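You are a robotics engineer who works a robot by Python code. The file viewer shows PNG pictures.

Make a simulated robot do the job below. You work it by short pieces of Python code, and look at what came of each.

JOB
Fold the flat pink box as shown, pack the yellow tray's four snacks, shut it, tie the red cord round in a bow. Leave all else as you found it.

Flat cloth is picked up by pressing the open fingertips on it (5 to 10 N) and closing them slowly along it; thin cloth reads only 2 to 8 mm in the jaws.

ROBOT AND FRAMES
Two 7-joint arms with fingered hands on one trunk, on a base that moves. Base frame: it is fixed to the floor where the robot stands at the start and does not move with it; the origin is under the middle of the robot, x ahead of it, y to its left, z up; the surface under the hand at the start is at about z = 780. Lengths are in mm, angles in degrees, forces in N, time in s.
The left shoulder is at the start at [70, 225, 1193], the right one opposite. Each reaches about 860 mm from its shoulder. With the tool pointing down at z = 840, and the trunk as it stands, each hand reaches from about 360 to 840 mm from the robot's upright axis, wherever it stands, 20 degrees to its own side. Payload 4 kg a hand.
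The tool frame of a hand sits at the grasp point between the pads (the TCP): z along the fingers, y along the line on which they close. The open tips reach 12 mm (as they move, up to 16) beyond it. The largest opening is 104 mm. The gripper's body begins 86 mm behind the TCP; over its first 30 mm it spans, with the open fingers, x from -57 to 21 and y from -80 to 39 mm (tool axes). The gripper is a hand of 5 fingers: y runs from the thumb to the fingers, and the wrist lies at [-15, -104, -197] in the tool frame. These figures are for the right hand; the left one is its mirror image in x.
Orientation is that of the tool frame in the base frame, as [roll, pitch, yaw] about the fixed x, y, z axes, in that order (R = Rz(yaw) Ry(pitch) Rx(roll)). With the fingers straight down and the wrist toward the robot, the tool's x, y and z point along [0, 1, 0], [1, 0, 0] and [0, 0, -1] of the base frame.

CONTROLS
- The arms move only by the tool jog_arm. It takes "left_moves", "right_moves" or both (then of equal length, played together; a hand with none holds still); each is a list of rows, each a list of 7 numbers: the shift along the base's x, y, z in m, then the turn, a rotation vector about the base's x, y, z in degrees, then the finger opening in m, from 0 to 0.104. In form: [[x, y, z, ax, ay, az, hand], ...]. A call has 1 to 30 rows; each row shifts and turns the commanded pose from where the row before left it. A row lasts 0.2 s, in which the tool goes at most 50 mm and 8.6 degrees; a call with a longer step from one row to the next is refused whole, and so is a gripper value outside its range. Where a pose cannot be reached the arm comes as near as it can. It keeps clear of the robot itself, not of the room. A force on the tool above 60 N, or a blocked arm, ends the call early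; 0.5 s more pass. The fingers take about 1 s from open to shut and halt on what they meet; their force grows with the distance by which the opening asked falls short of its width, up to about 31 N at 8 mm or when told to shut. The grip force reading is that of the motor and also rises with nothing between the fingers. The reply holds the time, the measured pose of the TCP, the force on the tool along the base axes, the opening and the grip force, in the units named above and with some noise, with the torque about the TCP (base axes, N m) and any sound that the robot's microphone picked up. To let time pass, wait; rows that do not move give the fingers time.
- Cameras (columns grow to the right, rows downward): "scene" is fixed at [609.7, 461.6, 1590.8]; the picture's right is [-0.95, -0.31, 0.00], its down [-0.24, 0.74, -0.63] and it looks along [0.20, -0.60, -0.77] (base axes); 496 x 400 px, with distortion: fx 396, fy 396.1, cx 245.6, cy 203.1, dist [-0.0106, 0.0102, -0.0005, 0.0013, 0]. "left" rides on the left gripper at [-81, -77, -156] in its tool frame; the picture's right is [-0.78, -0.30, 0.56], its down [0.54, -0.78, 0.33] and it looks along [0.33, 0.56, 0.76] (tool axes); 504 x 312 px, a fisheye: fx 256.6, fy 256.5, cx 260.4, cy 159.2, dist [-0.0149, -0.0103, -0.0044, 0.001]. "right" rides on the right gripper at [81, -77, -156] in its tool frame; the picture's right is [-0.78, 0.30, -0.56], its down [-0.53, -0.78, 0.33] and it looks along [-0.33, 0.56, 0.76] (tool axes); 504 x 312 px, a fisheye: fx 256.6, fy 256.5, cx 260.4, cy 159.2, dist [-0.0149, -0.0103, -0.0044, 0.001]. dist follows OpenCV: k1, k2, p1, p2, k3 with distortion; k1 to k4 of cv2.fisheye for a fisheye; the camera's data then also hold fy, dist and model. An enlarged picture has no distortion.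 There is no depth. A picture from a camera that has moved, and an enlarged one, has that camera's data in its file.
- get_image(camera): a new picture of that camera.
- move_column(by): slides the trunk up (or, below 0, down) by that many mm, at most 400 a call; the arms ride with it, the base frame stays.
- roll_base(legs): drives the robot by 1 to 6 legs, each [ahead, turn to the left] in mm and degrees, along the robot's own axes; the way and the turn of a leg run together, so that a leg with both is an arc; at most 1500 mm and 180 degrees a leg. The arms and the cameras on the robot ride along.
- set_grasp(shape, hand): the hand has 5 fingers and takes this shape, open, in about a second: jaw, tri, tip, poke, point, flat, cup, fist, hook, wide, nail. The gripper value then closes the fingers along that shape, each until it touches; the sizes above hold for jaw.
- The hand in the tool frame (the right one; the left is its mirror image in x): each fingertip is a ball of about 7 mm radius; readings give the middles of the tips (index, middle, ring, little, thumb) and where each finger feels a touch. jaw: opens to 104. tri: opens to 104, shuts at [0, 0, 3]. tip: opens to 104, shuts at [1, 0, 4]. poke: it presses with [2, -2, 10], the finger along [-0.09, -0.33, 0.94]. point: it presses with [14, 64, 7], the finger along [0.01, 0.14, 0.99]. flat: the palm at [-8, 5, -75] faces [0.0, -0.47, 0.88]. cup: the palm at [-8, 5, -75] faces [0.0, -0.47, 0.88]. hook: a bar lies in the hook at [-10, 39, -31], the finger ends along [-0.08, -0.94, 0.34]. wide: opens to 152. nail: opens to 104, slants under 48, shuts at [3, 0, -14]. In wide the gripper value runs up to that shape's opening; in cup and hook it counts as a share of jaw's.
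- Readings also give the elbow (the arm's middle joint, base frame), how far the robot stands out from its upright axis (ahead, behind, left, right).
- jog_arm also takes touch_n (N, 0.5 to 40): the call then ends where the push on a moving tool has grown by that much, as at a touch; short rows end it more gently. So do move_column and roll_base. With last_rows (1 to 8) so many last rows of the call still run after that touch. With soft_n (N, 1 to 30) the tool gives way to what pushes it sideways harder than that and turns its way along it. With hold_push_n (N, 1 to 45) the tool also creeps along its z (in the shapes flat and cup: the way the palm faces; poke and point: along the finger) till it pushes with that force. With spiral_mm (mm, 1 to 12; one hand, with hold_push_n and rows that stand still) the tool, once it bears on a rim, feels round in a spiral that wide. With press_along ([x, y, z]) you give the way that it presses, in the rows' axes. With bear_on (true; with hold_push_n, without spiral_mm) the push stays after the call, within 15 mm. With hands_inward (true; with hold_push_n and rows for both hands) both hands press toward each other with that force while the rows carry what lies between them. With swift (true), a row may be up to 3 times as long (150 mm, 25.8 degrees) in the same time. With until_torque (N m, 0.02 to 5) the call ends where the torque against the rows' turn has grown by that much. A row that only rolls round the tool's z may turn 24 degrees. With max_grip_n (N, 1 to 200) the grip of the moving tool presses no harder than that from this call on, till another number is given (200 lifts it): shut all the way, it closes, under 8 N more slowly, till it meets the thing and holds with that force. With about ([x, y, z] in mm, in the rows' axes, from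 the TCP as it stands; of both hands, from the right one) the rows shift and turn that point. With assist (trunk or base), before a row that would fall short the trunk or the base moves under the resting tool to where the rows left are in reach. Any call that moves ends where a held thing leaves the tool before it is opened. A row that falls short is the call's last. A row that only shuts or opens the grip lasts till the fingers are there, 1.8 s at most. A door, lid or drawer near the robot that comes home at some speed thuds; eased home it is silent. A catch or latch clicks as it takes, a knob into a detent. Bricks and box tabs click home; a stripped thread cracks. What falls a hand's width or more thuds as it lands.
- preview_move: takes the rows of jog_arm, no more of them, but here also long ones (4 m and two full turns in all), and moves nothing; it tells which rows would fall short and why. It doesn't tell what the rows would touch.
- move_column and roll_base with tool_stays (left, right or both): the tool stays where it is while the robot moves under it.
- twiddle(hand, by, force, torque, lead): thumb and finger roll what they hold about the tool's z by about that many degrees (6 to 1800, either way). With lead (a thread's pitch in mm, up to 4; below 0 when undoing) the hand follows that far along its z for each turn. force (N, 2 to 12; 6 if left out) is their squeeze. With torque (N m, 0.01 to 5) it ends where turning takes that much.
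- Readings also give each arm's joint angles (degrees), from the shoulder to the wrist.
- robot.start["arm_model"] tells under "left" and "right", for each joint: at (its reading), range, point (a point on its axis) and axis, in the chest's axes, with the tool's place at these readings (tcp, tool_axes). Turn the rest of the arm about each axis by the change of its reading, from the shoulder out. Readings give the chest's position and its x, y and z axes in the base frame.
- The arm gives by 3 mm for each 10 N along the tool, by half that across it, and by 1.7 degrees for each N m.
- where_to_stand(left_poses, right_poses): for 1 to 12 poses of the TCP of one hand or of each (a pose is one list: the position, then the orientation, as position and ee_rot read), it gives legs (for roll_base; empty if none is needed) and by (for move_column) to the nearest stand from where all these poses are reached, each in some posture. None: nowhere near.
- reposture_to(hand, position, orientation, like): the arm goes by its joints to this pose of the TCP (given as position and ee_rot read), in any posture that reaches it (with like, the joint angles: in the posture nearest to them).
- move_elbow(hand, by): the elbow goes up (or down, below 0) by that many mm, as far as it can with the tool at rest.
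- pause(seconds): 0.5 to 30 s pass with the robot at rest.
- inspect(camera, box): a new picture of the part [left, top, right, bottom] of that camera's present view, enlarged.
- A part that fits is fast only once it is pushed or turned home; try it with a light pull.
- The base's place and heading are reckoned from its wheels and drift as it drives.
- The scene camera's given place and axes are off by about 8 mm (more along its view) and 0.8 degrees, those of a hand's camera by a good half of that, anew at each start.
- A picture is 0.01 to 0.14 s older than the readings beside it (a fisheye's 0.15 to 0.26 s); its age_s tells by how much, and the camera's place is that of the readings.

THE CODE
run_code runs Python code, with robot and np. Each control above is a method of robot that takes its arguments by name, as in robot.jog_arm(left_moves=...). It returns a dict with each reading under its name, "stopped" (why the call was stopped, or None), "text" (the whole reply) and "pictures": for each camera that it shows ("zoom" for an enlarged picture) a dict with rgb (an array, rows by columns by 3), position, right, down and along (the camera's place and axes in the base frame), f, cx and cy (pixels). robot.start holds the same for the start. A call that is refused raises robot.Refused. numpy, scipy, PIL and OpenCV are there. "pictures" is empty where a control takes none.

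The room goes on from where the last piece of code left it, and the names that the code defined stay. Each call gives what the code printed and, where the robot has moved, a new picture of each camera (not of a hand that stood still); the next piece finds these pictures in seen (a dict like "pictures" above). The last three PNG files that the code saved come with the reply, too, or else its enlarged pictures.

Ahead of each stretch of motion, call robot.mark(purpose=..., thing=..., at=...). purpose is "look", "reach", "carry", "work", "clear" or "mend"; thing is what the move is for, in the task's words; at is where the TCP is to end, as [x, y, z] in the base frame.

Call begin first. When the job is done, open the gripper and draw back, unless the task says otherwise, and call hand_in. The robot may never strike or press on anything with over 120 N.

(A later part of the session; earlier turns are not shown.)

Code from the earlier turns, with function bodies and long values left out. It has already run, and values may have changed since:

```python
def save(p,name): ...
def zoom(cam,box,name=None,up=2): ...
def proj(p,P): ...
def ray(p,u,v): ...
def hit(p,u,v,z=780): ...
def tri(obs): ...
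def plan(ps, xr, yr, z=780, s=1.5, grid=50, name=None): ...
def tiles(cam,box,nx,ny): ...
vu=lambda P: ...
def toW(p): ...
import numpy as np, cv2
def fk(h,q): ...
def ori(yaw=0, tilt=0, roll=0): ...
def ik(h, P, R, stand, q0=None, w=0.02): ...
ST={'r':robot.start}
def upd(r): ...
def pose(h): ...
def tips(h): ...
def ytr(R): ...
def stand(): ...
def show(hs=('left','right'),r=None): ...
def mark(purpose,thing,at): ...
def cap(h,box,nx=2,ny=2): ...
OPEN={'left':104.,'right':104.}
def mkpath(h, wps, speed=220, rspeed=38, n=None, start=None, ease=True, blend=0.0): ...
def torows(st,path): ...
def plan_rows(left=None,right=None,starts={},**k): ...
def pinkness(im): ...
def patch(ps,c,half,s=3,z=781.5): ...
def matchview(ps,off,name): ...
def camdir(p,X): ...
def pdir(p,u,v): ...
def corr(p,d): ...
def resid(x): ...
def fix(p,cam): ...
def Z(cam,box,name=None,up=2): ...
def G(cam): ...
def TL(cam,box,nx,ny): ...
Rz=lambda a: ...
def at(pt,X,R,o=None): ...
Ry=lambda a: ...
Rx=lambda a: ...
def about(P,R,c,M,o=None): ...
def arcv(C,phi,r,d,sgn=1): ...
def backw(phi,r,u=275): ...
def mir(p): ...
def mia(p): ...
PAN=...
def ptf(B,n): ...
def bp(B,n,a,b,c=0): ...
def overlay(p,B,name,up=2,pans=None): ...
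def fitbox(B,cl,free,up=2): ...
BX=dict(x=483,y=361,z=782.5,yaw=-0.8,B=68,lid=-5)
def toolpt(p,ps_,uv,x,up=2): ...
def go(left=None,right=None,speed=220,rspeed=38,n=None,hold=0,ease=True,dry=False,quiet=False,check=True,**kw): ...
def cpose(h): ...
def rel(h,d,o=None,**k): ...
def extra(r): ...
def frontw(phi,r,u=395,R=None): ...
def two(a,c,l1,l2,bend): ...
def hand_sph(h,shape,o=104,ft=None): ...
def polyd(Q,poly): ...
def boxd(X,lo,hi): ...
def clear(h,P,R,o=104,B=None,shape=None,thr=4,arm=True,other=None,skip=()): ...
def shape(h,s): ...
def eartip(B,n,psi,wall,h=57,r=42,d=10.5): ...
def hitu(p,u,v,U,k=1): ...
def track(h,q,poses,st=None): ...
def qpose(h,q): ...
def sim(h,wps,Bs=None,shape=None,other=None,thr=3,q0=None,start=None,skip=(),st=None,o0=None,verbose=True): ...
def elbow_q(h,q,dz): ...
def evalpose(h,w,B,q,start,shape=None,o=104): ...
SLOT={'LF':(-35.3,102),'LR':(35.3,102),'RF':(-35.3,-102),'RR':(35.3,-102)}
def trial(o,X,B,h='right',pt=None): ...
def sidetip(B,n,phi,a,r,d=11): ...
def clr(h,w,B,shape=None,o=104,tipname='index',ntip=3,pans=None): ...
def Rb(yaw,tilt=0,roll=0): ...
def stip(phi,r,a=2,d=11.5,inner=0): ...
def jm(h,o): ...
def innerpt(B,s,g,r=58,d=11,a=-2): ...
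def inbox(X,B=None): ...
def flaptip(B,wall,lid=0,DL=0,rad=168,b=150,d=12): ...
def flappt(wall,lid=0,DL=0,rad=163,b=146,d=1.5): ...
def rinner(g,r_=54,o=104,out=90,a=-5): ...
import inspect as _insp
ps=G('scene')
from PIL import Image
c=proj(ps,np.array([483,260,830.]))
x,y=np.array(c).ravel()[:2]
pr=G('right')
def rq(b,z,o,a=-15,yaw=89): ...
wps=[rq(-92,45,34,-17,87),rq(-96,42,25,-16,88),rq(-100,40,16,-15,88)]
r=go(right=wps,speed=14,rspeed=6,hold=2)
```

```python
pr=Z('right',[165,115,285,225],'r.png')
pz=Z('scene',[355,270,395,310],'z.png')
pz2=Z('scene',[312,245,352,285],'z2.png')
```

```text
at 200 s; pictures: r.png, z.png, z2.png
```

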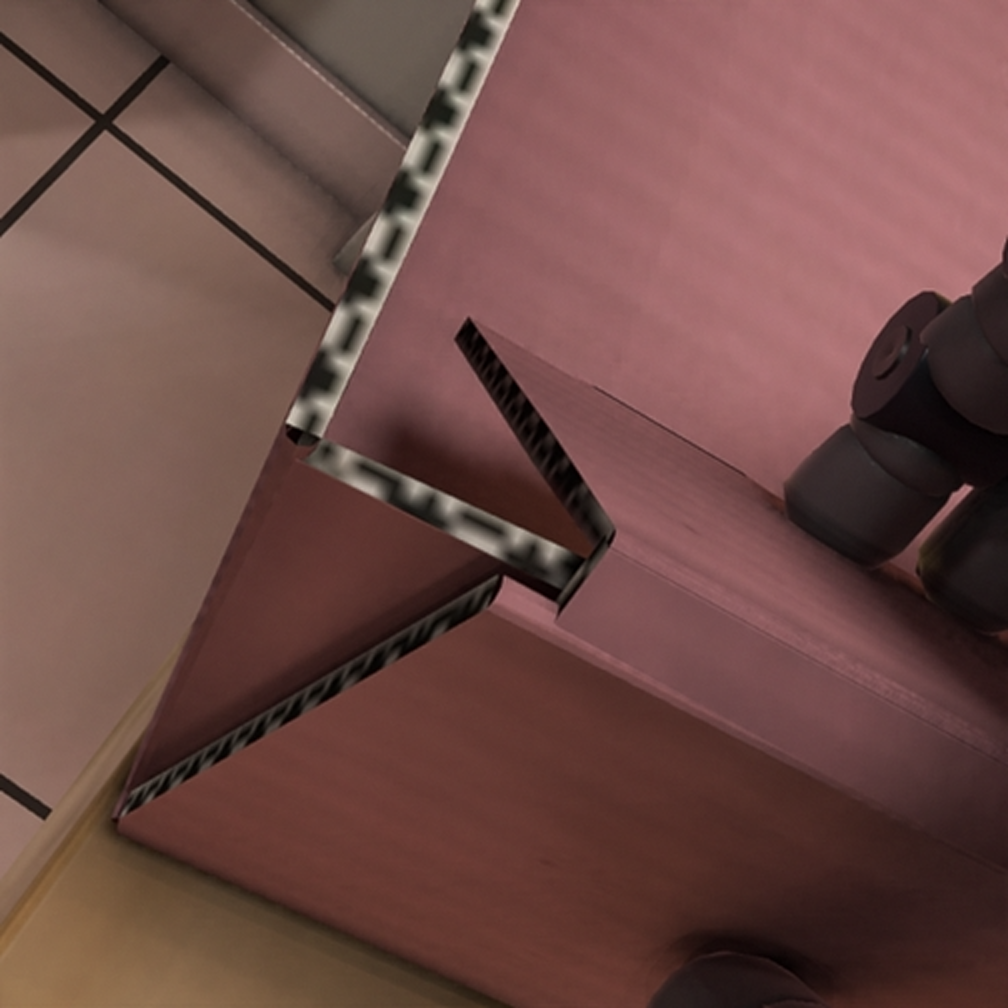

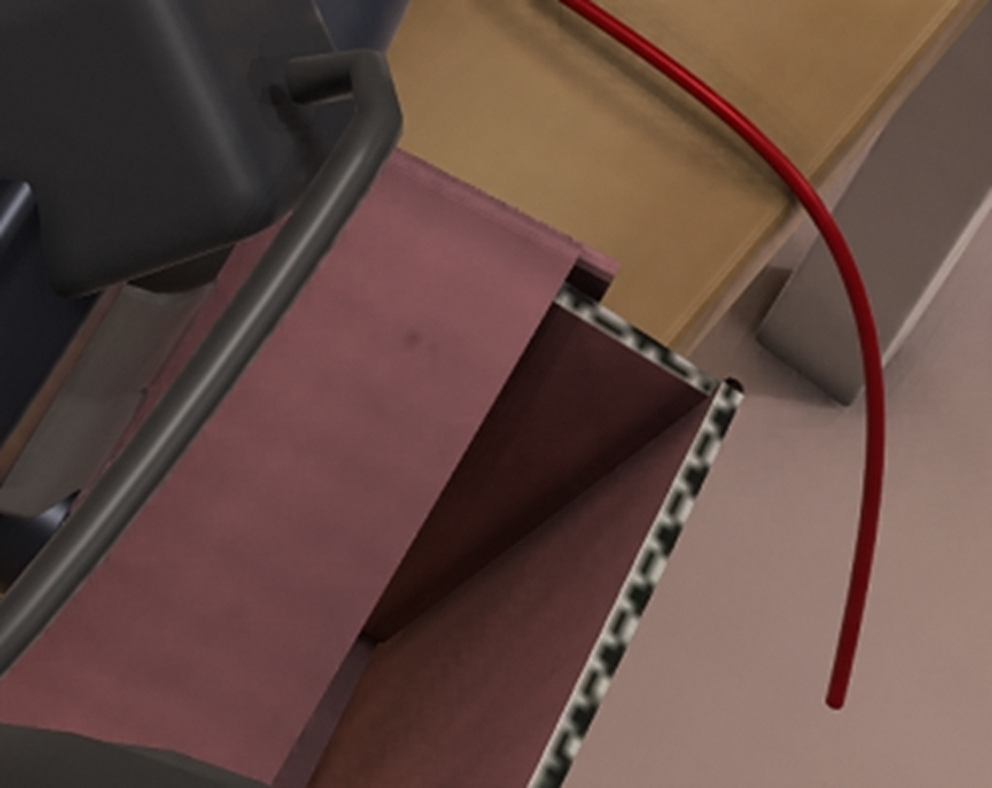

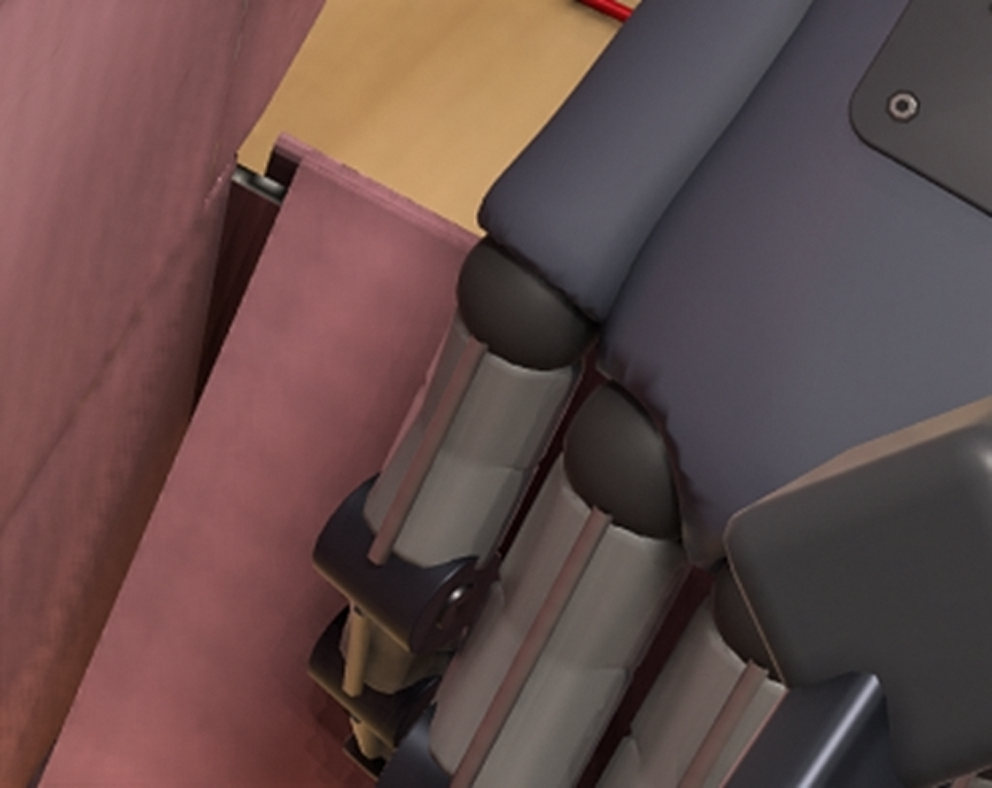

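```python
pz3=Z('scene',[300,250,390,330],'z3.png')
pr2=Z('right',[160,0,400,240],'r2.png')
B2=dict(BX); B2.update(TR=55,IR=95)
cl=[(pr,(322,432),'F',(-150.5,-105.3)),(pr,(503,578),'SR',(-68.5,-192)),(pr,(456,338),'IR',(-62,-279.5)),(pr,(595,548),'TR',(-64.5,-198.5)),
    (pz,(725,385),'F',(-150.5,-105.3)),(pz,(612,275),'SR',(-68.5,-192)),(pz2,(277,145),'SR',(68.5,-192)),(pz,(372,640),'base',(-67.5,-105.3)),
    (pz3,(137,353),'IR',(62,-279.5))]
B3=fitbox(B2,cl,['x','y','yaw','F','SR','TR','IR'])
print(B3)
overlay(pr2,B3,'r2.png'); overlay(pz3,B3,'z3.png'); overlay(pr,B3,'r.png')
```

```text
{'x': 478.5, 'y': 337.9, 'yaw': 12.8, 'F': 79.6, 'SR': 88.3, 'TR': -35.8, 'IR': 145.3} res [0.8 0.2 1.9 1.5 0.9 1.5 2.  1.9 1.7]
None
Traceback (most recent call last):
  File "code95", line 10, in <module>
    overlay(pr2,B3,'r2.png'); overlay(pz3,B3,'z3.png'); overlay(pr,B3,'r.png')
    ~~~~~~~^^^^^^^^^^^^^^^^^
TypeError: 'NoneType' object is not subscriptable
at 200 s; pictures: z3.png, r2.png
```

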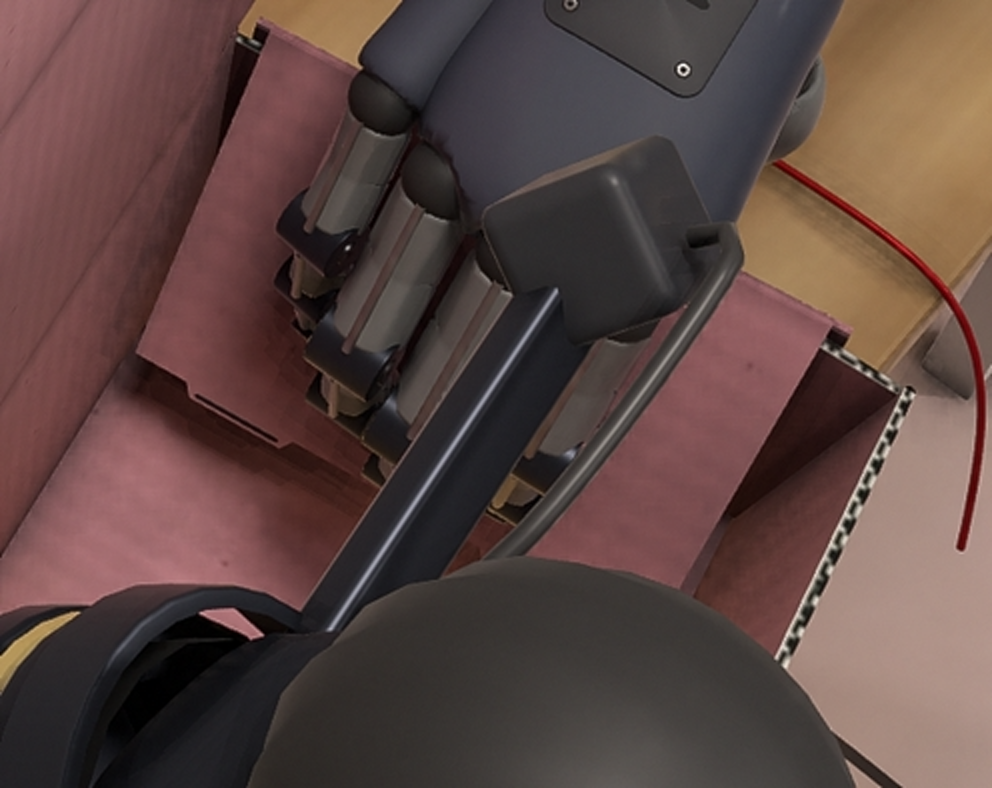

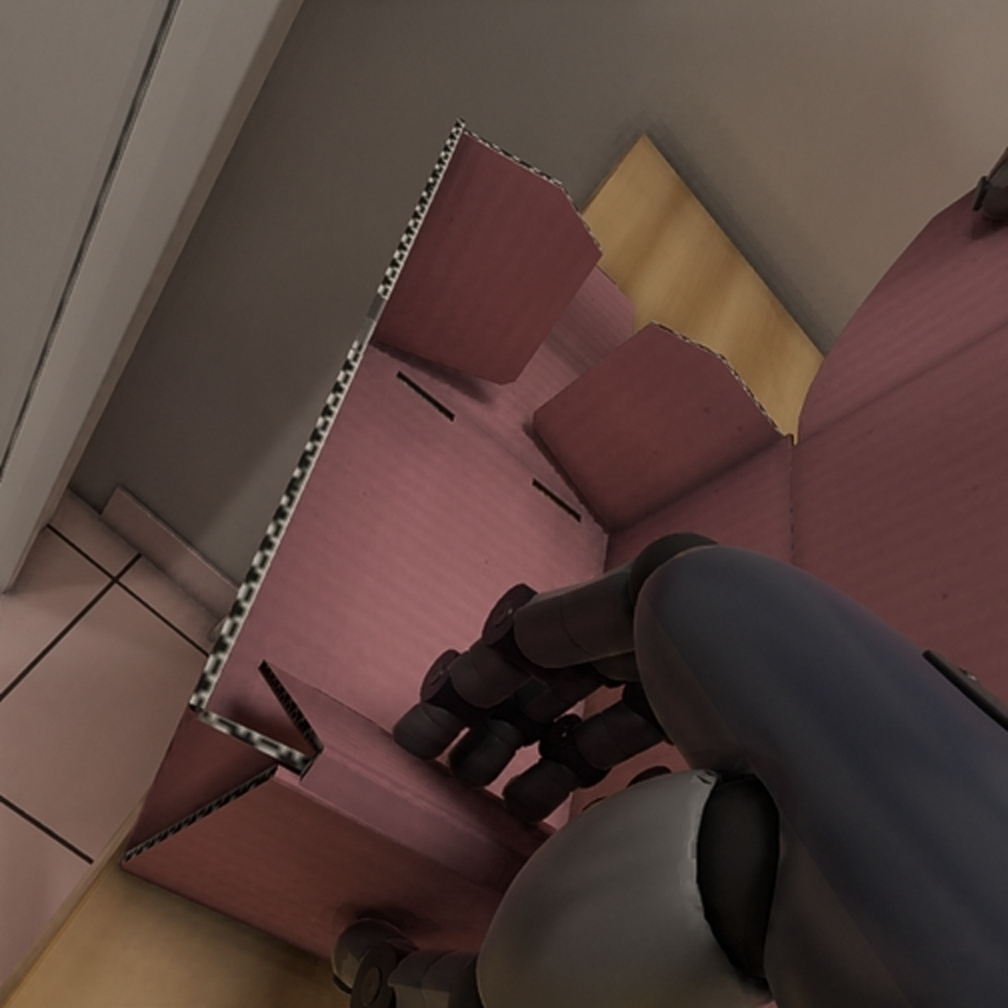

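```python
print(B2)
overlay(pr2,B2,'r2.png'); overlay(pz3,B2,'z3.png'); overlay(pr,B2,'r.png')
for n,ab in [('SR',(-68,-192)),('TR',(-64,-198.5)),('IR',(-62,-279.5))]: print(n,np.round(inbox(bp(B2,n,*ab),B2),1))
```

```text
{'x': 478.4894307561452, 'y': 337.87846192918227, 'z': 783, 'yaw': 12.838384085298403, 'B': 88, 'lid': 9, 'F': 79.60892869560024, 'FL': 75, 'BL': 73, 'FR': 87, 'BR': 87, 'SR': 88.3418365060626, 'IR': 145.32471037553393, 'DL': 6, 'TR': -35.83849712044801}
SR [ -68.  -110.4   84. ]
TR [ -64.  -106.7   89.3]
IR [-62.  -58.7  24. ]
at 200 s; pictures: r2.png, z3.png, r.png
```

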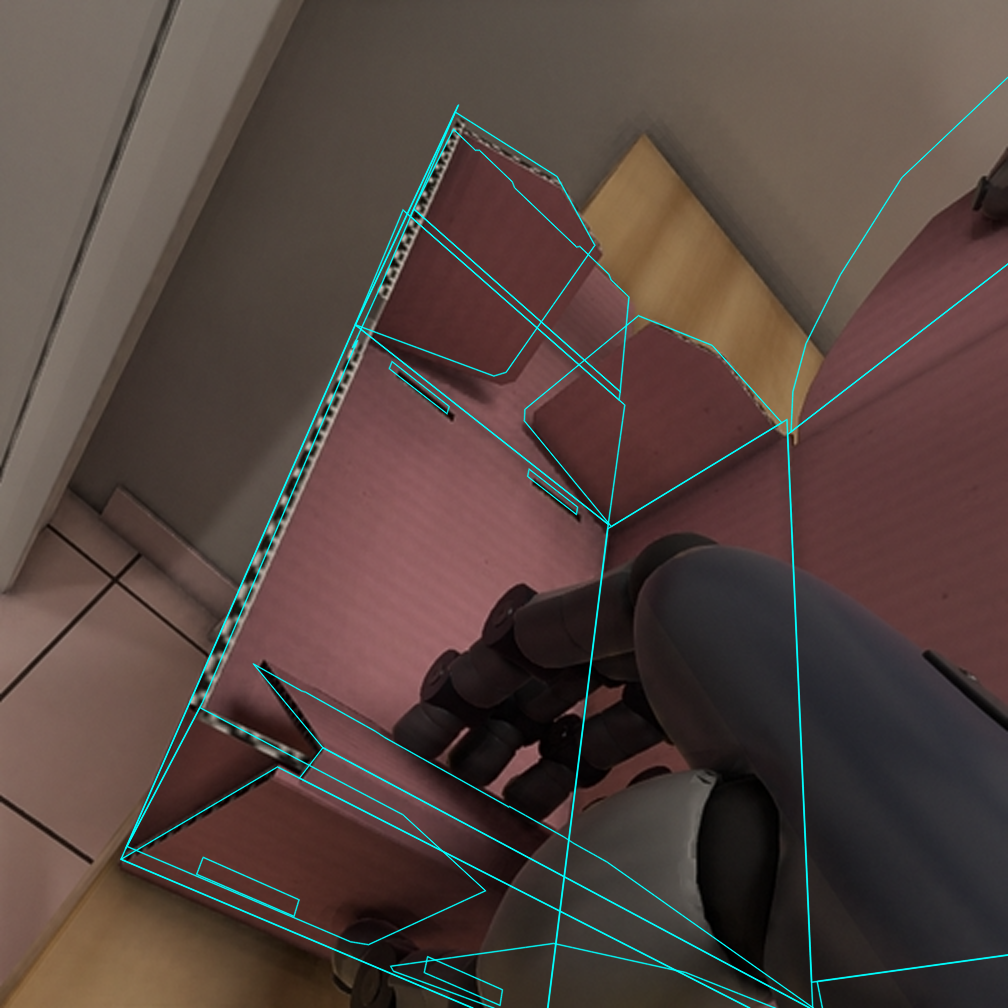

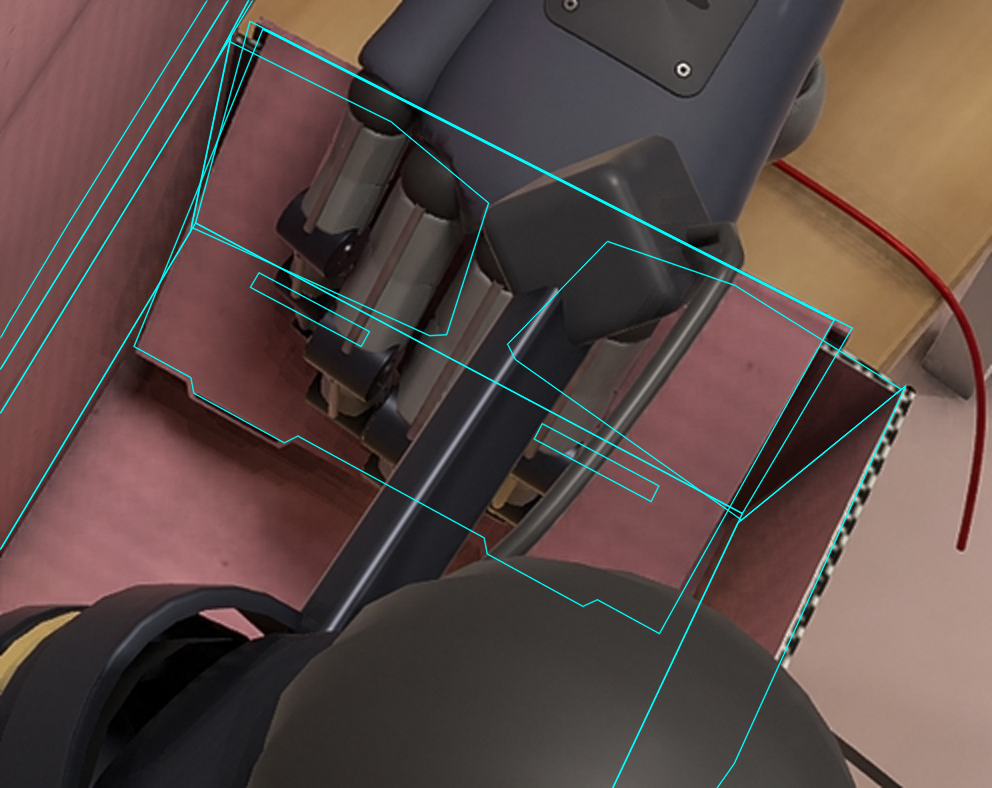

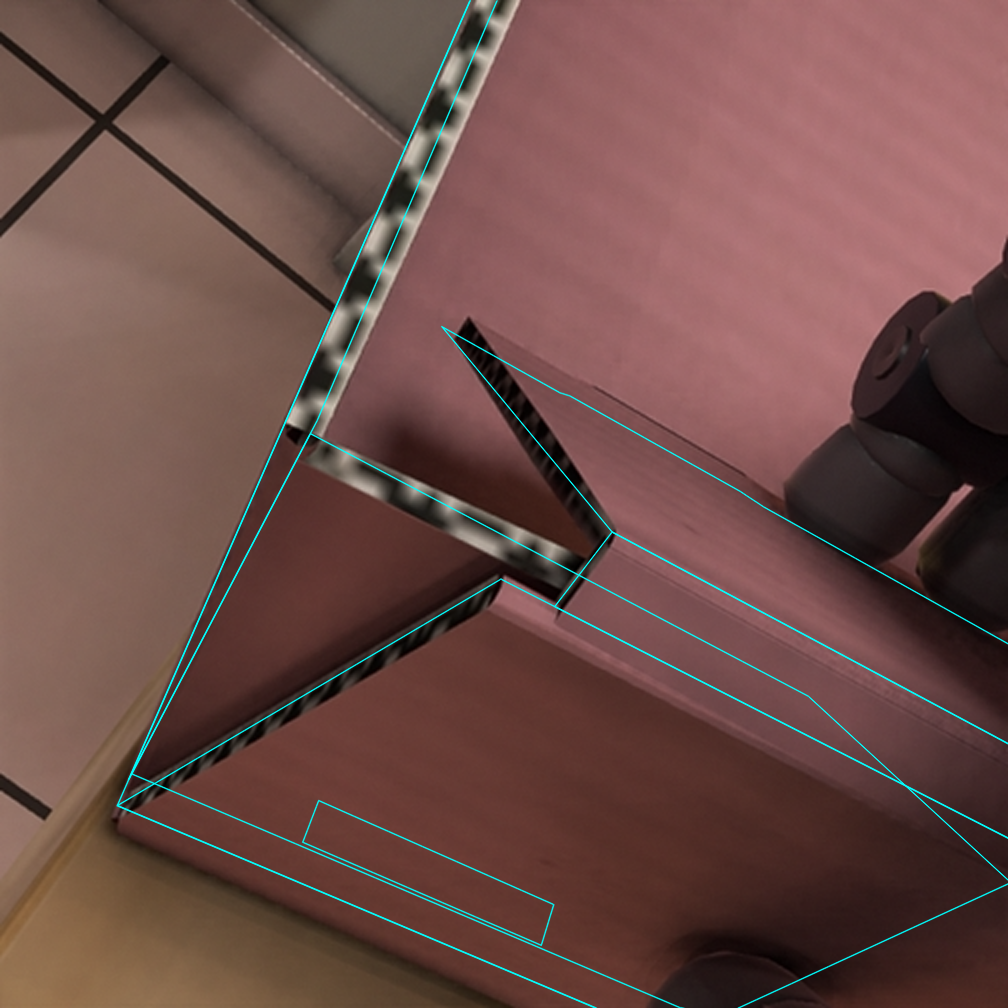

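```python
cl2=cl+[(pr2,(462,126),'F',(-150.5,105.3)),(pr2,(608,535),'base',(67.5,105.3)),(pr2,(425,396),'base',(-35.3,102)),(pr2,(556,500),'base',(35.3,102)),(pr2,(793,438),'B',(150.5,105.3)),(pz2,(235,175),'B',(150.5,-105.3))]
fitbox(B2,cl2,['x','y','yaw','F','SR','TR','IR','B'])
BX.update(B2)
print([np.round(inbox(t),1) for t in tips('right')])
for n,ab in [('SR',(-68,-192)),('TR',(-64,-198.5)),('IR',(-62,-279.5)),('F',(-150.5,-105.3))]: print(n,np.round(inbox(bp(BX,n,*ab)),1))
def ftips(o,h='right'):
    T=np.array([[6,7+o/2,4],[-11,7+o/2,4],[-28,8+o/2,0],[-43,10+.45*o,-12-.067*o],[0,-8-o/2,2.5]],float)
    if h=='left': T[:,0]*=-1
    return T
def boxtips(wp,h='right'): return np.array([inbox(wp[0]+wp[1]@t) for t in ftips(wp[2],h)])
H0=inbox(bp(BX,'TR',0,-198.5)); E0=inbox(bp(BX,'IR',0,-279.5)); d=(E0-H0)/np.linalg.norm(E0-H0); n=np.array([0,-d[2],d[1]])
print('dist now',[(round((inbox(t)-H0)@n,1),round((inbox(t)-H0)@d,1)) for t in tips('right')[:4]])
ring0=inbox(tips('right')[2])
def piv(psi,tilt,roll,o,X): return at(ftips(o)[2],bp(BX,'base',*X),Rb(psi,tilt,roll),o)
for args in [(70,0,-5,90),(55,-4,-12,104),(42,-8,-18,104),(32,-10,-22,104),(30,-10,-22,84)]:
    wp=piv(*args,ring0+1.5*n); T=boxtips(wp)
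    print(args,np.round((T[:4]-H0)@n,1),np.round(T[4],1))
```

```text
{'x': 480.4, 'y': 336.5, 'yaw': 11.9, 'F': 79.8, 'SR': 89.0, 'TR': -17.1, 'IR': 145.2, 'B': 87.6} res [0.5 0.4 1.7 2.2 1.3 1.3 2.  2.1 1.9 3.1 1.8 0.6 0.6 2.6 2.8]
[array([-20.3, -62. ,  39. ]), array([ -3.8, -60.1,  40.1]), array([ 12.8, -64.9,  44. ]), array([ 28. , -68.8,  55.9]), array([ -19. , -117.6,   40.9])]
SR [ -68.  -109.5   84. ]
TR [ -64.  -104.2   87.8]
IR [-62.  -56.8  22.1]
F [ -82.2 -105.3   81.7]
dist now [(np.float64(5.7), np.float64(64.3)), (np.float64(7.9), np.float64(64.5)), (np.float64(6.2), np.float64(58.5)), (np.float64(10.0), np.float64(46.6))]
(70, 0, -5, 90) [12.2  8.3  7.7 13.4] [ -49.5 -153.8   39.9]
(55, -4, -12, 104) [15.6  9.9  7.7 14.3] [ -79.4 -145.5   44.8]
(42, -8, -18, 104) [17.4 10.7  7.7 15.9] [ -96.5 -120.4   49.8]
(32, -10, -22, 104) [18.2 11.1  7.7 16.9] [-105.2  -98.7   51.4]
(30, -10, -22, 84) [18.7 11.4  7.7 15.9] [-88.6 -85.8  48.2]
at 200 s; pictures: none, as the robot has not moved
```

```python
Xr=ring0+2.5*n
wps=[piv(85,0,-1,50,Xr),piv(78,0,-3,76,Xr+1.5*n),piv(68,0,-6,100,Xr+1.5*n),piv(55,-2,-12,104,Xr+[-1,0,0]),piv(43,-4,-17,104,Xr+[-2,0,0]),piv(35,-8,-21,104,Xr+[-3,0,0])]
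for wp in wps: print(np.round(boxtips(wp)[4],1))
OPEN['right']=46
sim('right',wps,BX,'jaw',other=(*pose('left'),0,'jaw'),o0=46)
go(right=wps,speed=22,rspeed=16,dry=True);
```

```text
[ -20.8 -126.2   42.5]
[ -33.6 -145.9   42.4]
[ -56.2 -158.9   40.9]
[ -79.8 -145.3   41.3]
[ -96.3 -123.8   42.9]
[-105.7 -105.6   48.7]
  0 [482 241 828] q [  37   11  -56   99 -131   74  161] el [ 431 -149  939]  index-IR -2, middle-IR -4, ring-IR -2
  1 [478 233 828] q [  34   12  -57  104 -139   74  169] el [ 420 -160  929]  index-IR -0, middle-IR -2, ring-IR -1, little-IR -3, little-TR -0
  2 [468 227 826] q [  20    4  -48  110 -159   82  169] el [ 347 -138  889]  little-SR 2, little-TR -5, middle-IR 0, ring-IR -0, little-IR -7
  3 [456 233 825] q [  20    3  -45  109 -159   83  169] el [ 342 -133  887] ERR 15 middle-IR 1, ring-IR -2
  4 [447 244 824] q [  20    1  -42  106 -159   85  169] el [ 340 -122  887] ERR 15 thumb-F -2, thumb-FR 1, middle-IR 1, ring-IR -2
  5 [441 253 826] q [  22   -1  -40  102 -159   89  169] el [ 348 -105  894] ERR 15 middle-IR 2, ring-IR -2
21 rows: right hand would fall short: row 10, 11, 12, 13, 14, 15, 16, 17, 18, 19, 20 (row 10: joint 5, 7 at its end (1 is at the shoulder); short by 4.0 mm and 4.0 degrees; another posture of the arm reaches the last pose; with assist the robot looks for a place from which the rows are in reach)
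right fingertips at the last pose, as now bent (base frame): [[533.0, 46.0, 815.0], [542.0, 32.0, 820.0], [545.0, 18.0, 831.0], [548.0, 9.0, 847.0], [483.0, 25.0, 826.0]]
at 200 s; pictures: scene
```

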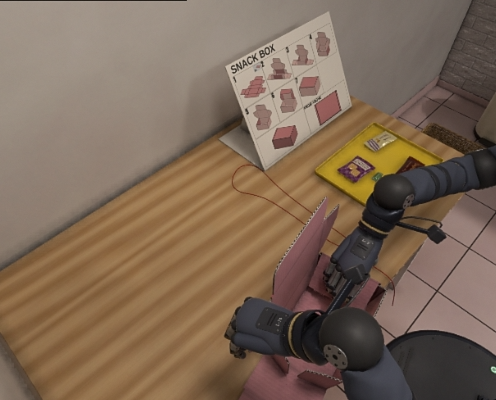

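```python
OPEN['right']=16
print(np.round(inbox(pose('left')[0]),1),[np.round(inbox(t),1) for t in tips('left')])
Bq=dict(BX); Bq['B']=80
def lq(a,b,z,yaw,tilt,o,roll=0): return (bp(BX,'base',a,b,z),Rb(yaw,tilt,roll),o)
for tl,yw in [(20,5),(12,5),(12,15),(8,10)]:
    print('tilt',tl,'yaw',yw)
    wps=[lq(82,149,172,4.5,7,20),lq(92,152,210,4.5,7,30),lq(10,135,205,yw,tl*.7,60),lq(-35,105,130,yw,tl,104),lq(-22,102,72,yw,tl,104)]
    sim('left',wps,Bq,'jaw',other=(*pose('right'),45,'jaw'))
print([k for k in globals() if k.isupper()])
```

```text
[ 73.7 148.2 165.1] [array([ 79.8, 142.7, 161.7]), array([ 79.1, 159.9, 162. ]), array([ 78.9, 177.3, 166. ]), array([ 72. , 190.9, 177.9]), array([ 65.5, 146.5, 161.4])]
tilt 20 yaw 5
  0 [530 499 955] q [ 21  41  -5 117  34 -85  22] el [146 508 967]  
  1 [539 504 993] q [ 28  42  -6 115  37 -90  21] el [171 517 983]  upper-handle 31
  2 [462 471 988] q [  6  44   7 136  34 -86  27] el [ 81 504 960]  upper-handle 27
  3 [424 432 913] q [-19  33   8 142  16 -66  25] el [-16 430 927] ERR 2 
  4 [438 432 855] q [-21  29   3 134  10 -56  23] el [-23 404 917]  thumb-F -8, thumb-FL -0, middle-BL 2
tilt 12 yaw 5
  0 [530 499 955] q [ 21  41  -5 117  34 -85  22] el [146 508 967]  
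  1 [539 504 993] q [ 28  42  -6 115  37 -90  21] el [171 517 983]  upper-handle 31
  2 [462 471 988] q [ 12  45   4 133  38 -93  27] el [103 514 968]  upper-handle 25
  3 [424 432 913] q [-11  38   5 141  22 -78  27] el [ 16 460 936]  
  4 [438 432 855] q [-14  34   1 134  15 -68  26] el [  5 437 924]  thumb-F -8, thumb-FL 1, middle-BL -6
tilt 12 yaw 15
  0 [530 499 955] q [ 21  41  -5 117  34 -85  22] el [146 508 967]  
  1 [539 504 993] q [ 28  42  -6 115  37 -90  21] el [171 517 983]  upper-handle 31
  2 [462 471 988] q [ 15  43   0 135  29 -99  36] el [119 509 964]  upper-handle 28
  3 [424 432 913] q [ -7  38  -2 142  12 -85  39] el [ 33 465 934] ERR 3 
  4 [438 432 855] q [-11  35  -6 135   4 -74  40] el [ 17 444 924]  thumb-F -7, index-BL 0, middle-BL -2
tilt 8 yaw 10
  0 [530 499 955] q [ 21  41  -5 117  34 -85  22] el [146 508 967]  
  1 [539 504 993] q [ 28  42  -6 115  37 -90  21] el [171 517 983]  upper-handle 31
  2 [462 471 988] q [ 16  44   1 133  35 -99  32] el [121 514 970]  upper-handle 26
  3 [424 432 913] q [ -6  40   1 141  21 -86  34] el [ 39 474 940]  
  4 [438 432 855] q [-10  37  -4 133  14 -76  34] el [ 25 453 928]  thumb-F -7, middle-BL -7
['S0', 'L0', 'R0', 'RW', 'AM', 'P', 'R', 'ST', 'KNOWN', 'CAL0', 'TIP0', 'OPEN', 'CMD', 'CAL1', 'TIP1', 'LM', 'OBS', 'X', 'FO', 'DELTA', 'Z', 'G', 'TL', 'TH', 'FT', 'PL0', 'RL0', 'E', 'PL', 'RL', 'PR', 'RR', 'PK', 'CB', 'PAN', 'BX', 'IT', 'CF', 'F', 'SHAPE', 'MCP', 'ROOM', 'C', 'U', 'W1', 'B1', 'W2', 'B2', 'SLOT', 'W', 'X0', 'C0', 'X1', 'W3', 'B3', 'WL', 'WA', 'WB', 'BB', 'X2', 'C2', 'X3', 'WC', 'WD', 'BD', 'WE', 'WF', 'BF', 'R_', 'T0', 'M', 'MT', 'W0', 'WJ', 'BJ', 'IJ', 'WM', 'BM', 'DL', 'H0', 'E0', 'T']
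at 200 s; pictures: none, as the robot has not moved
```

```python
wps=[lq(82,149,172,4.5,7,22),lq(90,152,212,4.5,7,32),lq(15,135,205,5,9,70),lq(-22,103,128,5,12,104)]
mark('reach','front and back walls of the box',wps[-1][0])
r=go(left=wps,speed=130)
shape('left','wide')
print(ST['r']['left_fingertips'],ST['r']['left_gripper_width'])
show()
pl=G('left'); Image.fromarray(pl['rgb']).resize((1008,624),Image.LANCZOS).save('l.png')
pr2=Z('right',[160,0,400,240],'r2.png')
pz3=Z('scene',[300,250,390,330],'z3.png')
```

```text
>>  right_touch: [[5.2, 25.5, 7.1], [-13.2, 30.1, 8.9], [-28.2, 26.7, 3.4], -, [0.9, -18.7, 1.7]]
L [438.6 435.5 911.7] ytr [17.  12.2  0.1] F [0.2 0.7 0.2] w 97.5 g 0.2 el [ 30 466 935] q [ -8  38   3 139  22 -78  28]
  >>  right_touch: [[6.4, 26.3, 7.1], [-12.7, 30.1, 9.8], [-28.1, 27.5, 2.8], -, [1.2, -18.0, 2.6]]
left wide 151.6 [[-6.5, 80.9, -13.7], [10.7, 82.1, -13.4], [28.3, 80.6, -13.7], [45.2, 75.4, -34.0], [-1.9, -84.4, -14.8]]
[[-6.5, 80.9, -13.7], [10.7, 82.1, -13.4], [28.3, 80.6, -13.7], [45.2, 75.4, -34.0], [-1.9, -84.4, -14.8]] 151.6
L [439.  433.7 910.8] ytr [17.  12.2  0.1] F [-0.1 -0.   1.1] w 151.6 g 0.0 el [ 32 465 936] q [ -8  38   3 139  22 -78  28]
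R [483.5 240.  827.7] ytr [97.5  0.2  0. ] F [-0.8  3.   9.7] w 44.8 g 5.0 el [ 432 -152  937] q [  37   11  -56   98 -129   74  160]
at 204 s; pictures: scene, left, l.png, r2.png, z3.png
```

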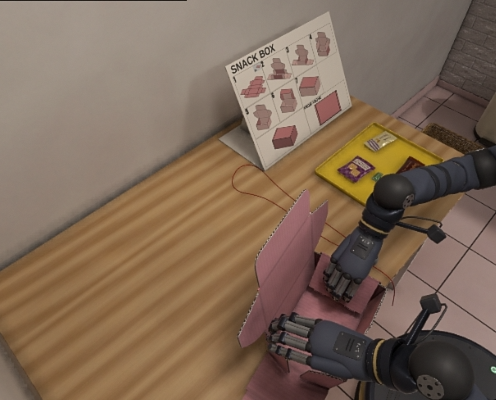

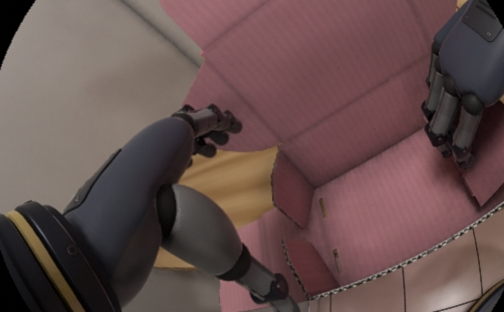

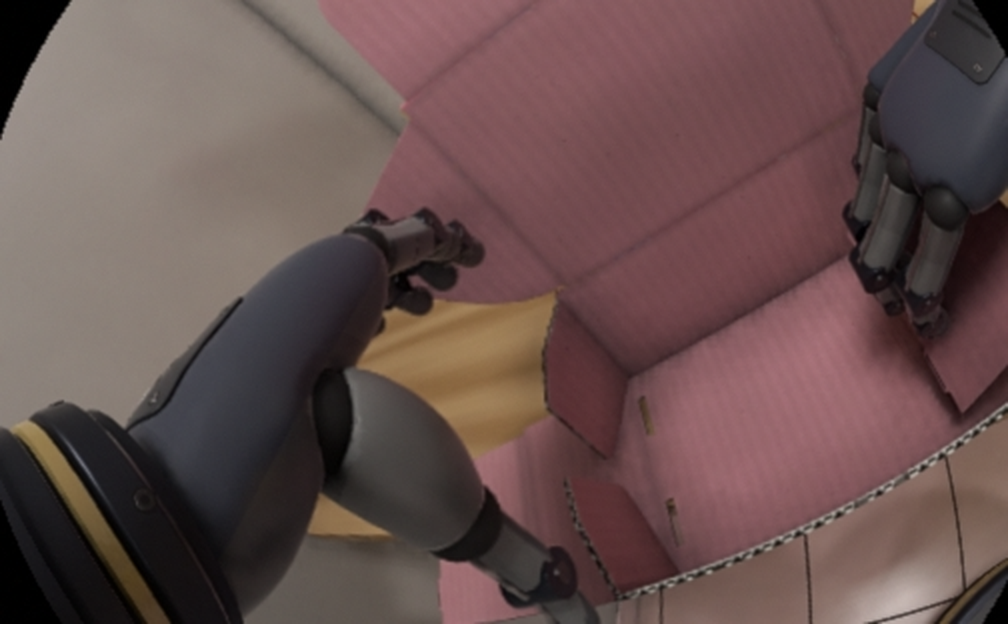

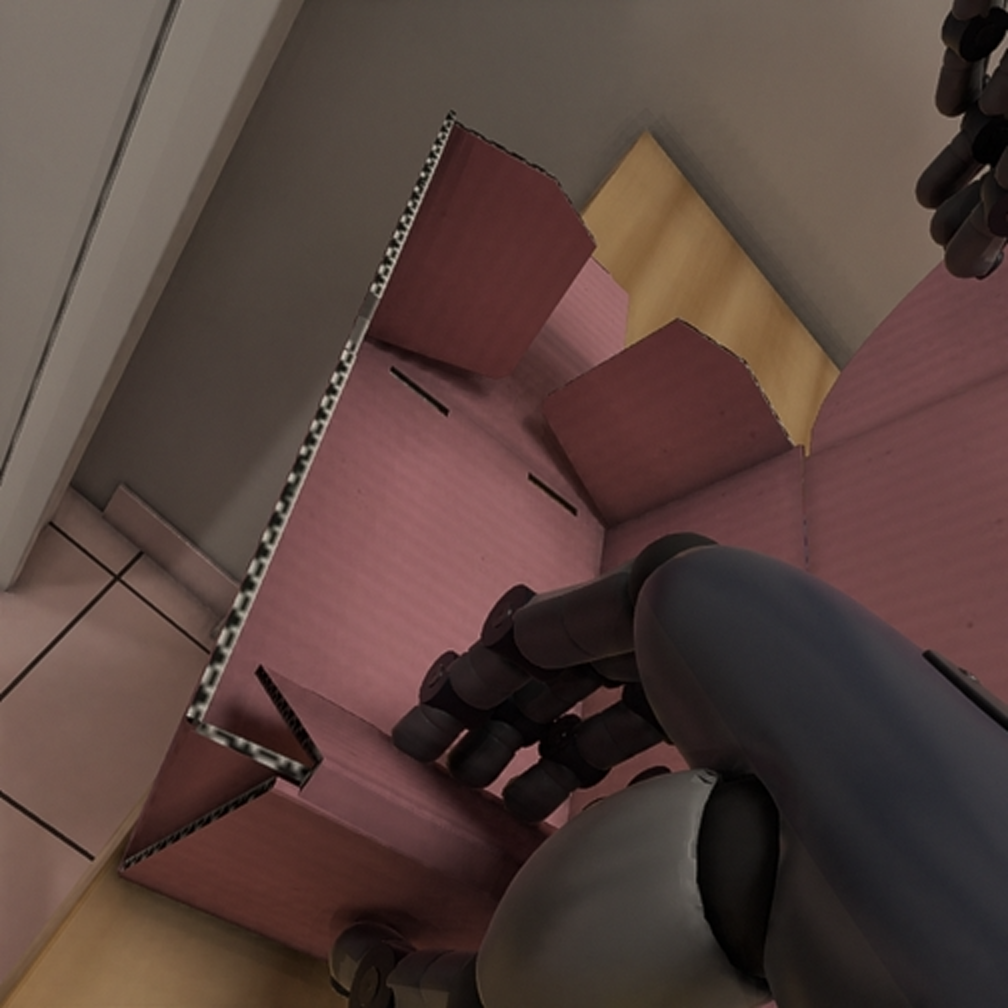

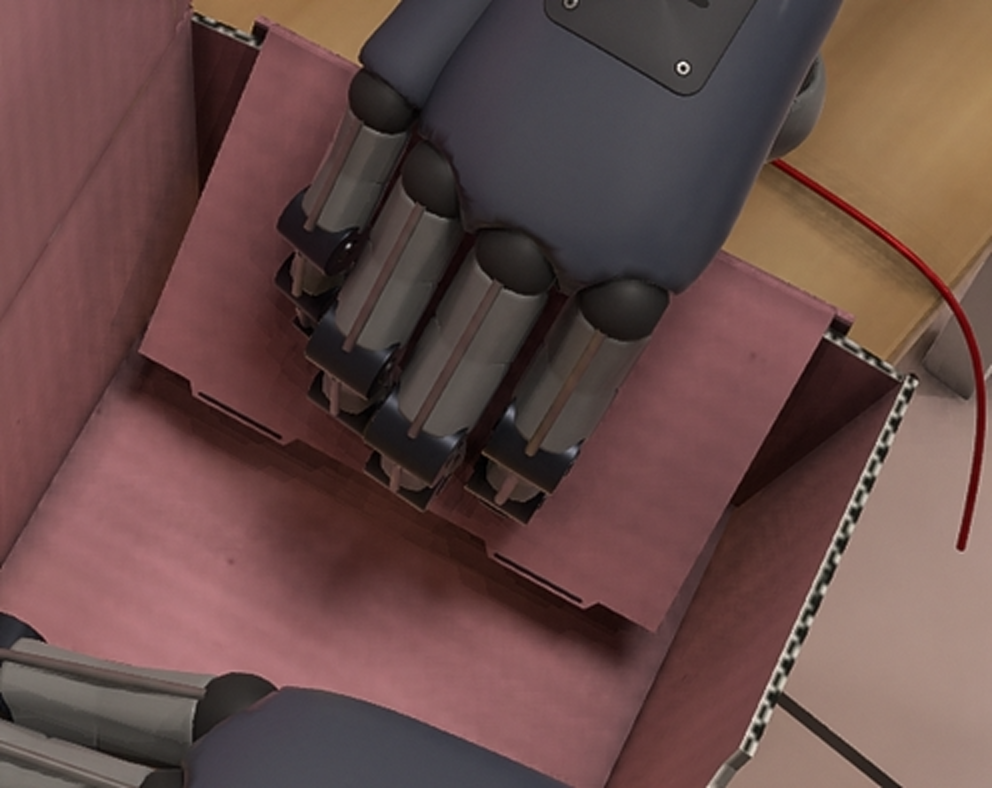

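```python
plz=Z('left',[240,130,400,312],'l.png')
B2=dict(BX); B2['B']=80
cl=[(pr2,(455,118),'F',(-150.5,105.3)),(pr2,(604,527),'base',(67.5,105.3)),(pr2,(419,390),'base',(-35.3,102)),(pr2,(552,494),'base',(35.3,102)),(pr2,(803,450),'B',(150.5,105.3)),
    (pr2,(200,718),'F',(-150.5,-105.3)),(pr2,(273,778),'SR',(-68.5,-192)),(pz3,(905,378),'F',(-150.5,-105.3)),(pz3,(195,18),'B',(150.5,-105.3)),(pz3,(140,352),'IR',(62,-279.5)),(pz3,(655,632),'IR',(-62,-279.5)),
    (pr2,(680,320),'BL',(131,167.5)),(pr2,(595,245),'FL',(-131,167.5))]
fitbox(B2,cl,['x','y','yaw','F','SR','IR','B','BL','FL'])
overlay(plz,B2,'l.png'); overlay(pr2,B2,'r2.png')
for ab in [(148.5,105.3),(145,143),(131,167.5)]: print(np.round(inbox(bp(B2,'BL',*ab),B2),1))
```

```text
{'x': 479.2, 'y': 334.2, 'yaw': 12.6, 'F': 80.6, 'SR': 88.4, 'IR': 143.0, 'B': 79.5, 'BL': 70.5, 'FL': 72.8} res [3.3 2.  0.8 0.3 2.1 1.1 1.4 1.7 3.8 1.7 1.2 1.2 0. ]
[ 82.3 105.3  79.6]
[ 46.7 117.9  82.7]
[ 21.5 126.1  73.1]
at 204 s; pictures: l.png, r2.png
```

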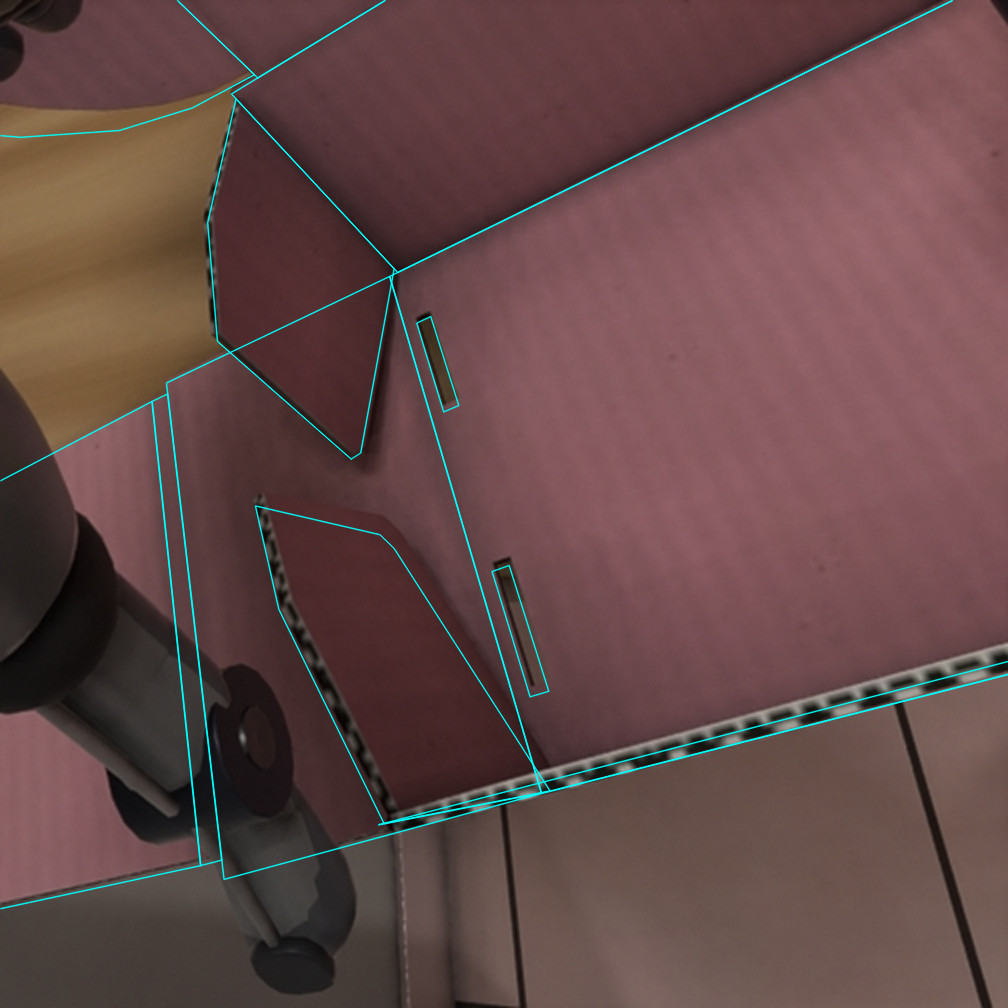

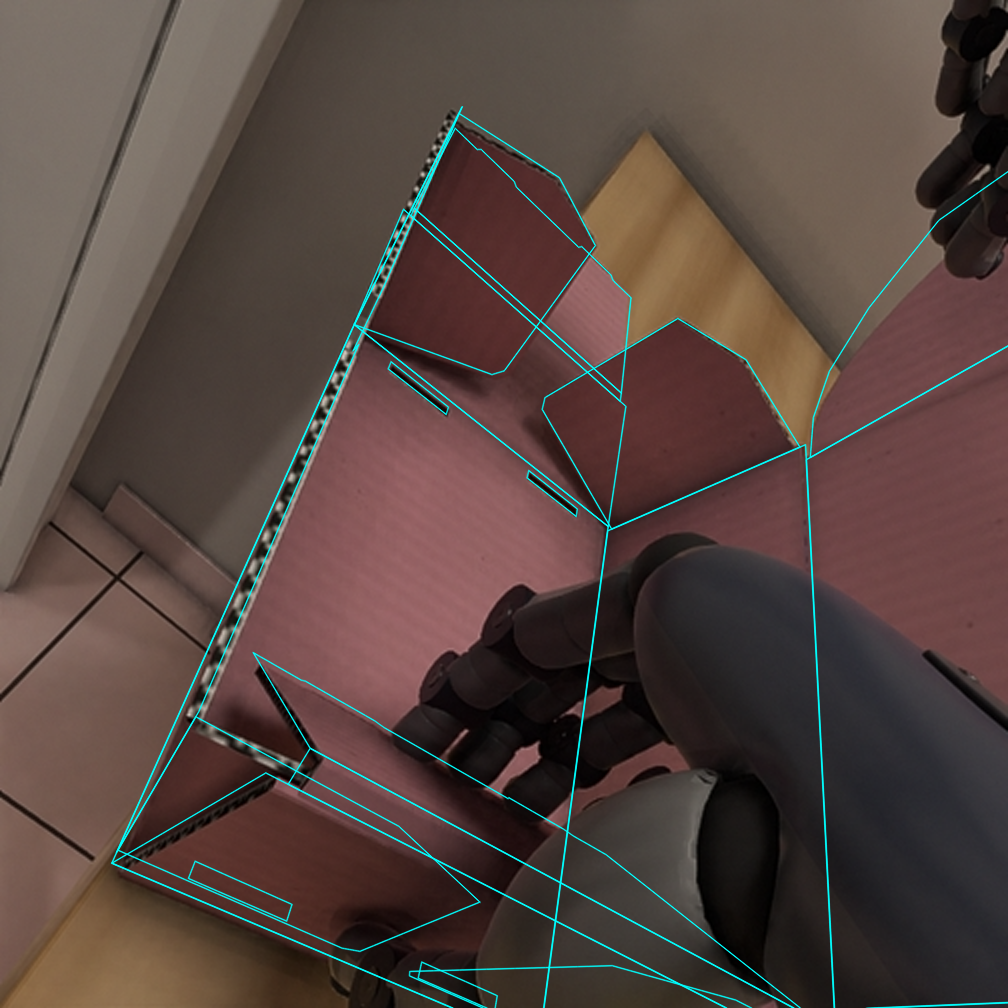

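```python
BX.update(B2)
Rl=Rb(4,12)
wp=at([10.7,72.5,-5.5],bp(BX,'base',48,117.5,97),Rl,132)
print(np.round(inbox(wp[0]),1))
mark('reach','front wall and back ear',wp[0])
r=go(left=[wp],speed=70,hold=1)
print(ST['r']['left_fingertips'])
print([np.round(inbox(t),1) for t in tips('left')])
plz=Z('left',[220,100,380,282],'l.png')
pr2=Z('right',[220,0,400,150],'r2.png')
```

```text
[-20.9 102.   76.5]
  >>  right_touch: [[5.9, 26.0, 6.9], [-12.7, 30.1, 9.4], [-27.6, 27.4, 2.2], -, [1.4, -17.6, 1.8]]
L [435.1 428.5 858.4] ytr [16.6 11.8 -0.1] F [-0.4  0.7 -0.7] w 131.6 g 0.0 el [  8 440 929] q [-14  35   0 135  16 -68  27]
[[-5.7, 69.7, -5.1], [10.7, 70.7, -3.7], [28.2, 73.5, -8.6], [42.7, 69.7, -29.5], [-0.1, -71.7, -5.7]]
[array([ 44.9, 100.7,  94.7]), array([ 45. , 117.1,  93.5]), array([ 45.5, 134.7,  98.8]), array([ 36.5, 148.6, 118.5]), array([-93.7,  96.5,  66.3])]
at 206 s; pictures: scene, left, l.png, r2.png
```

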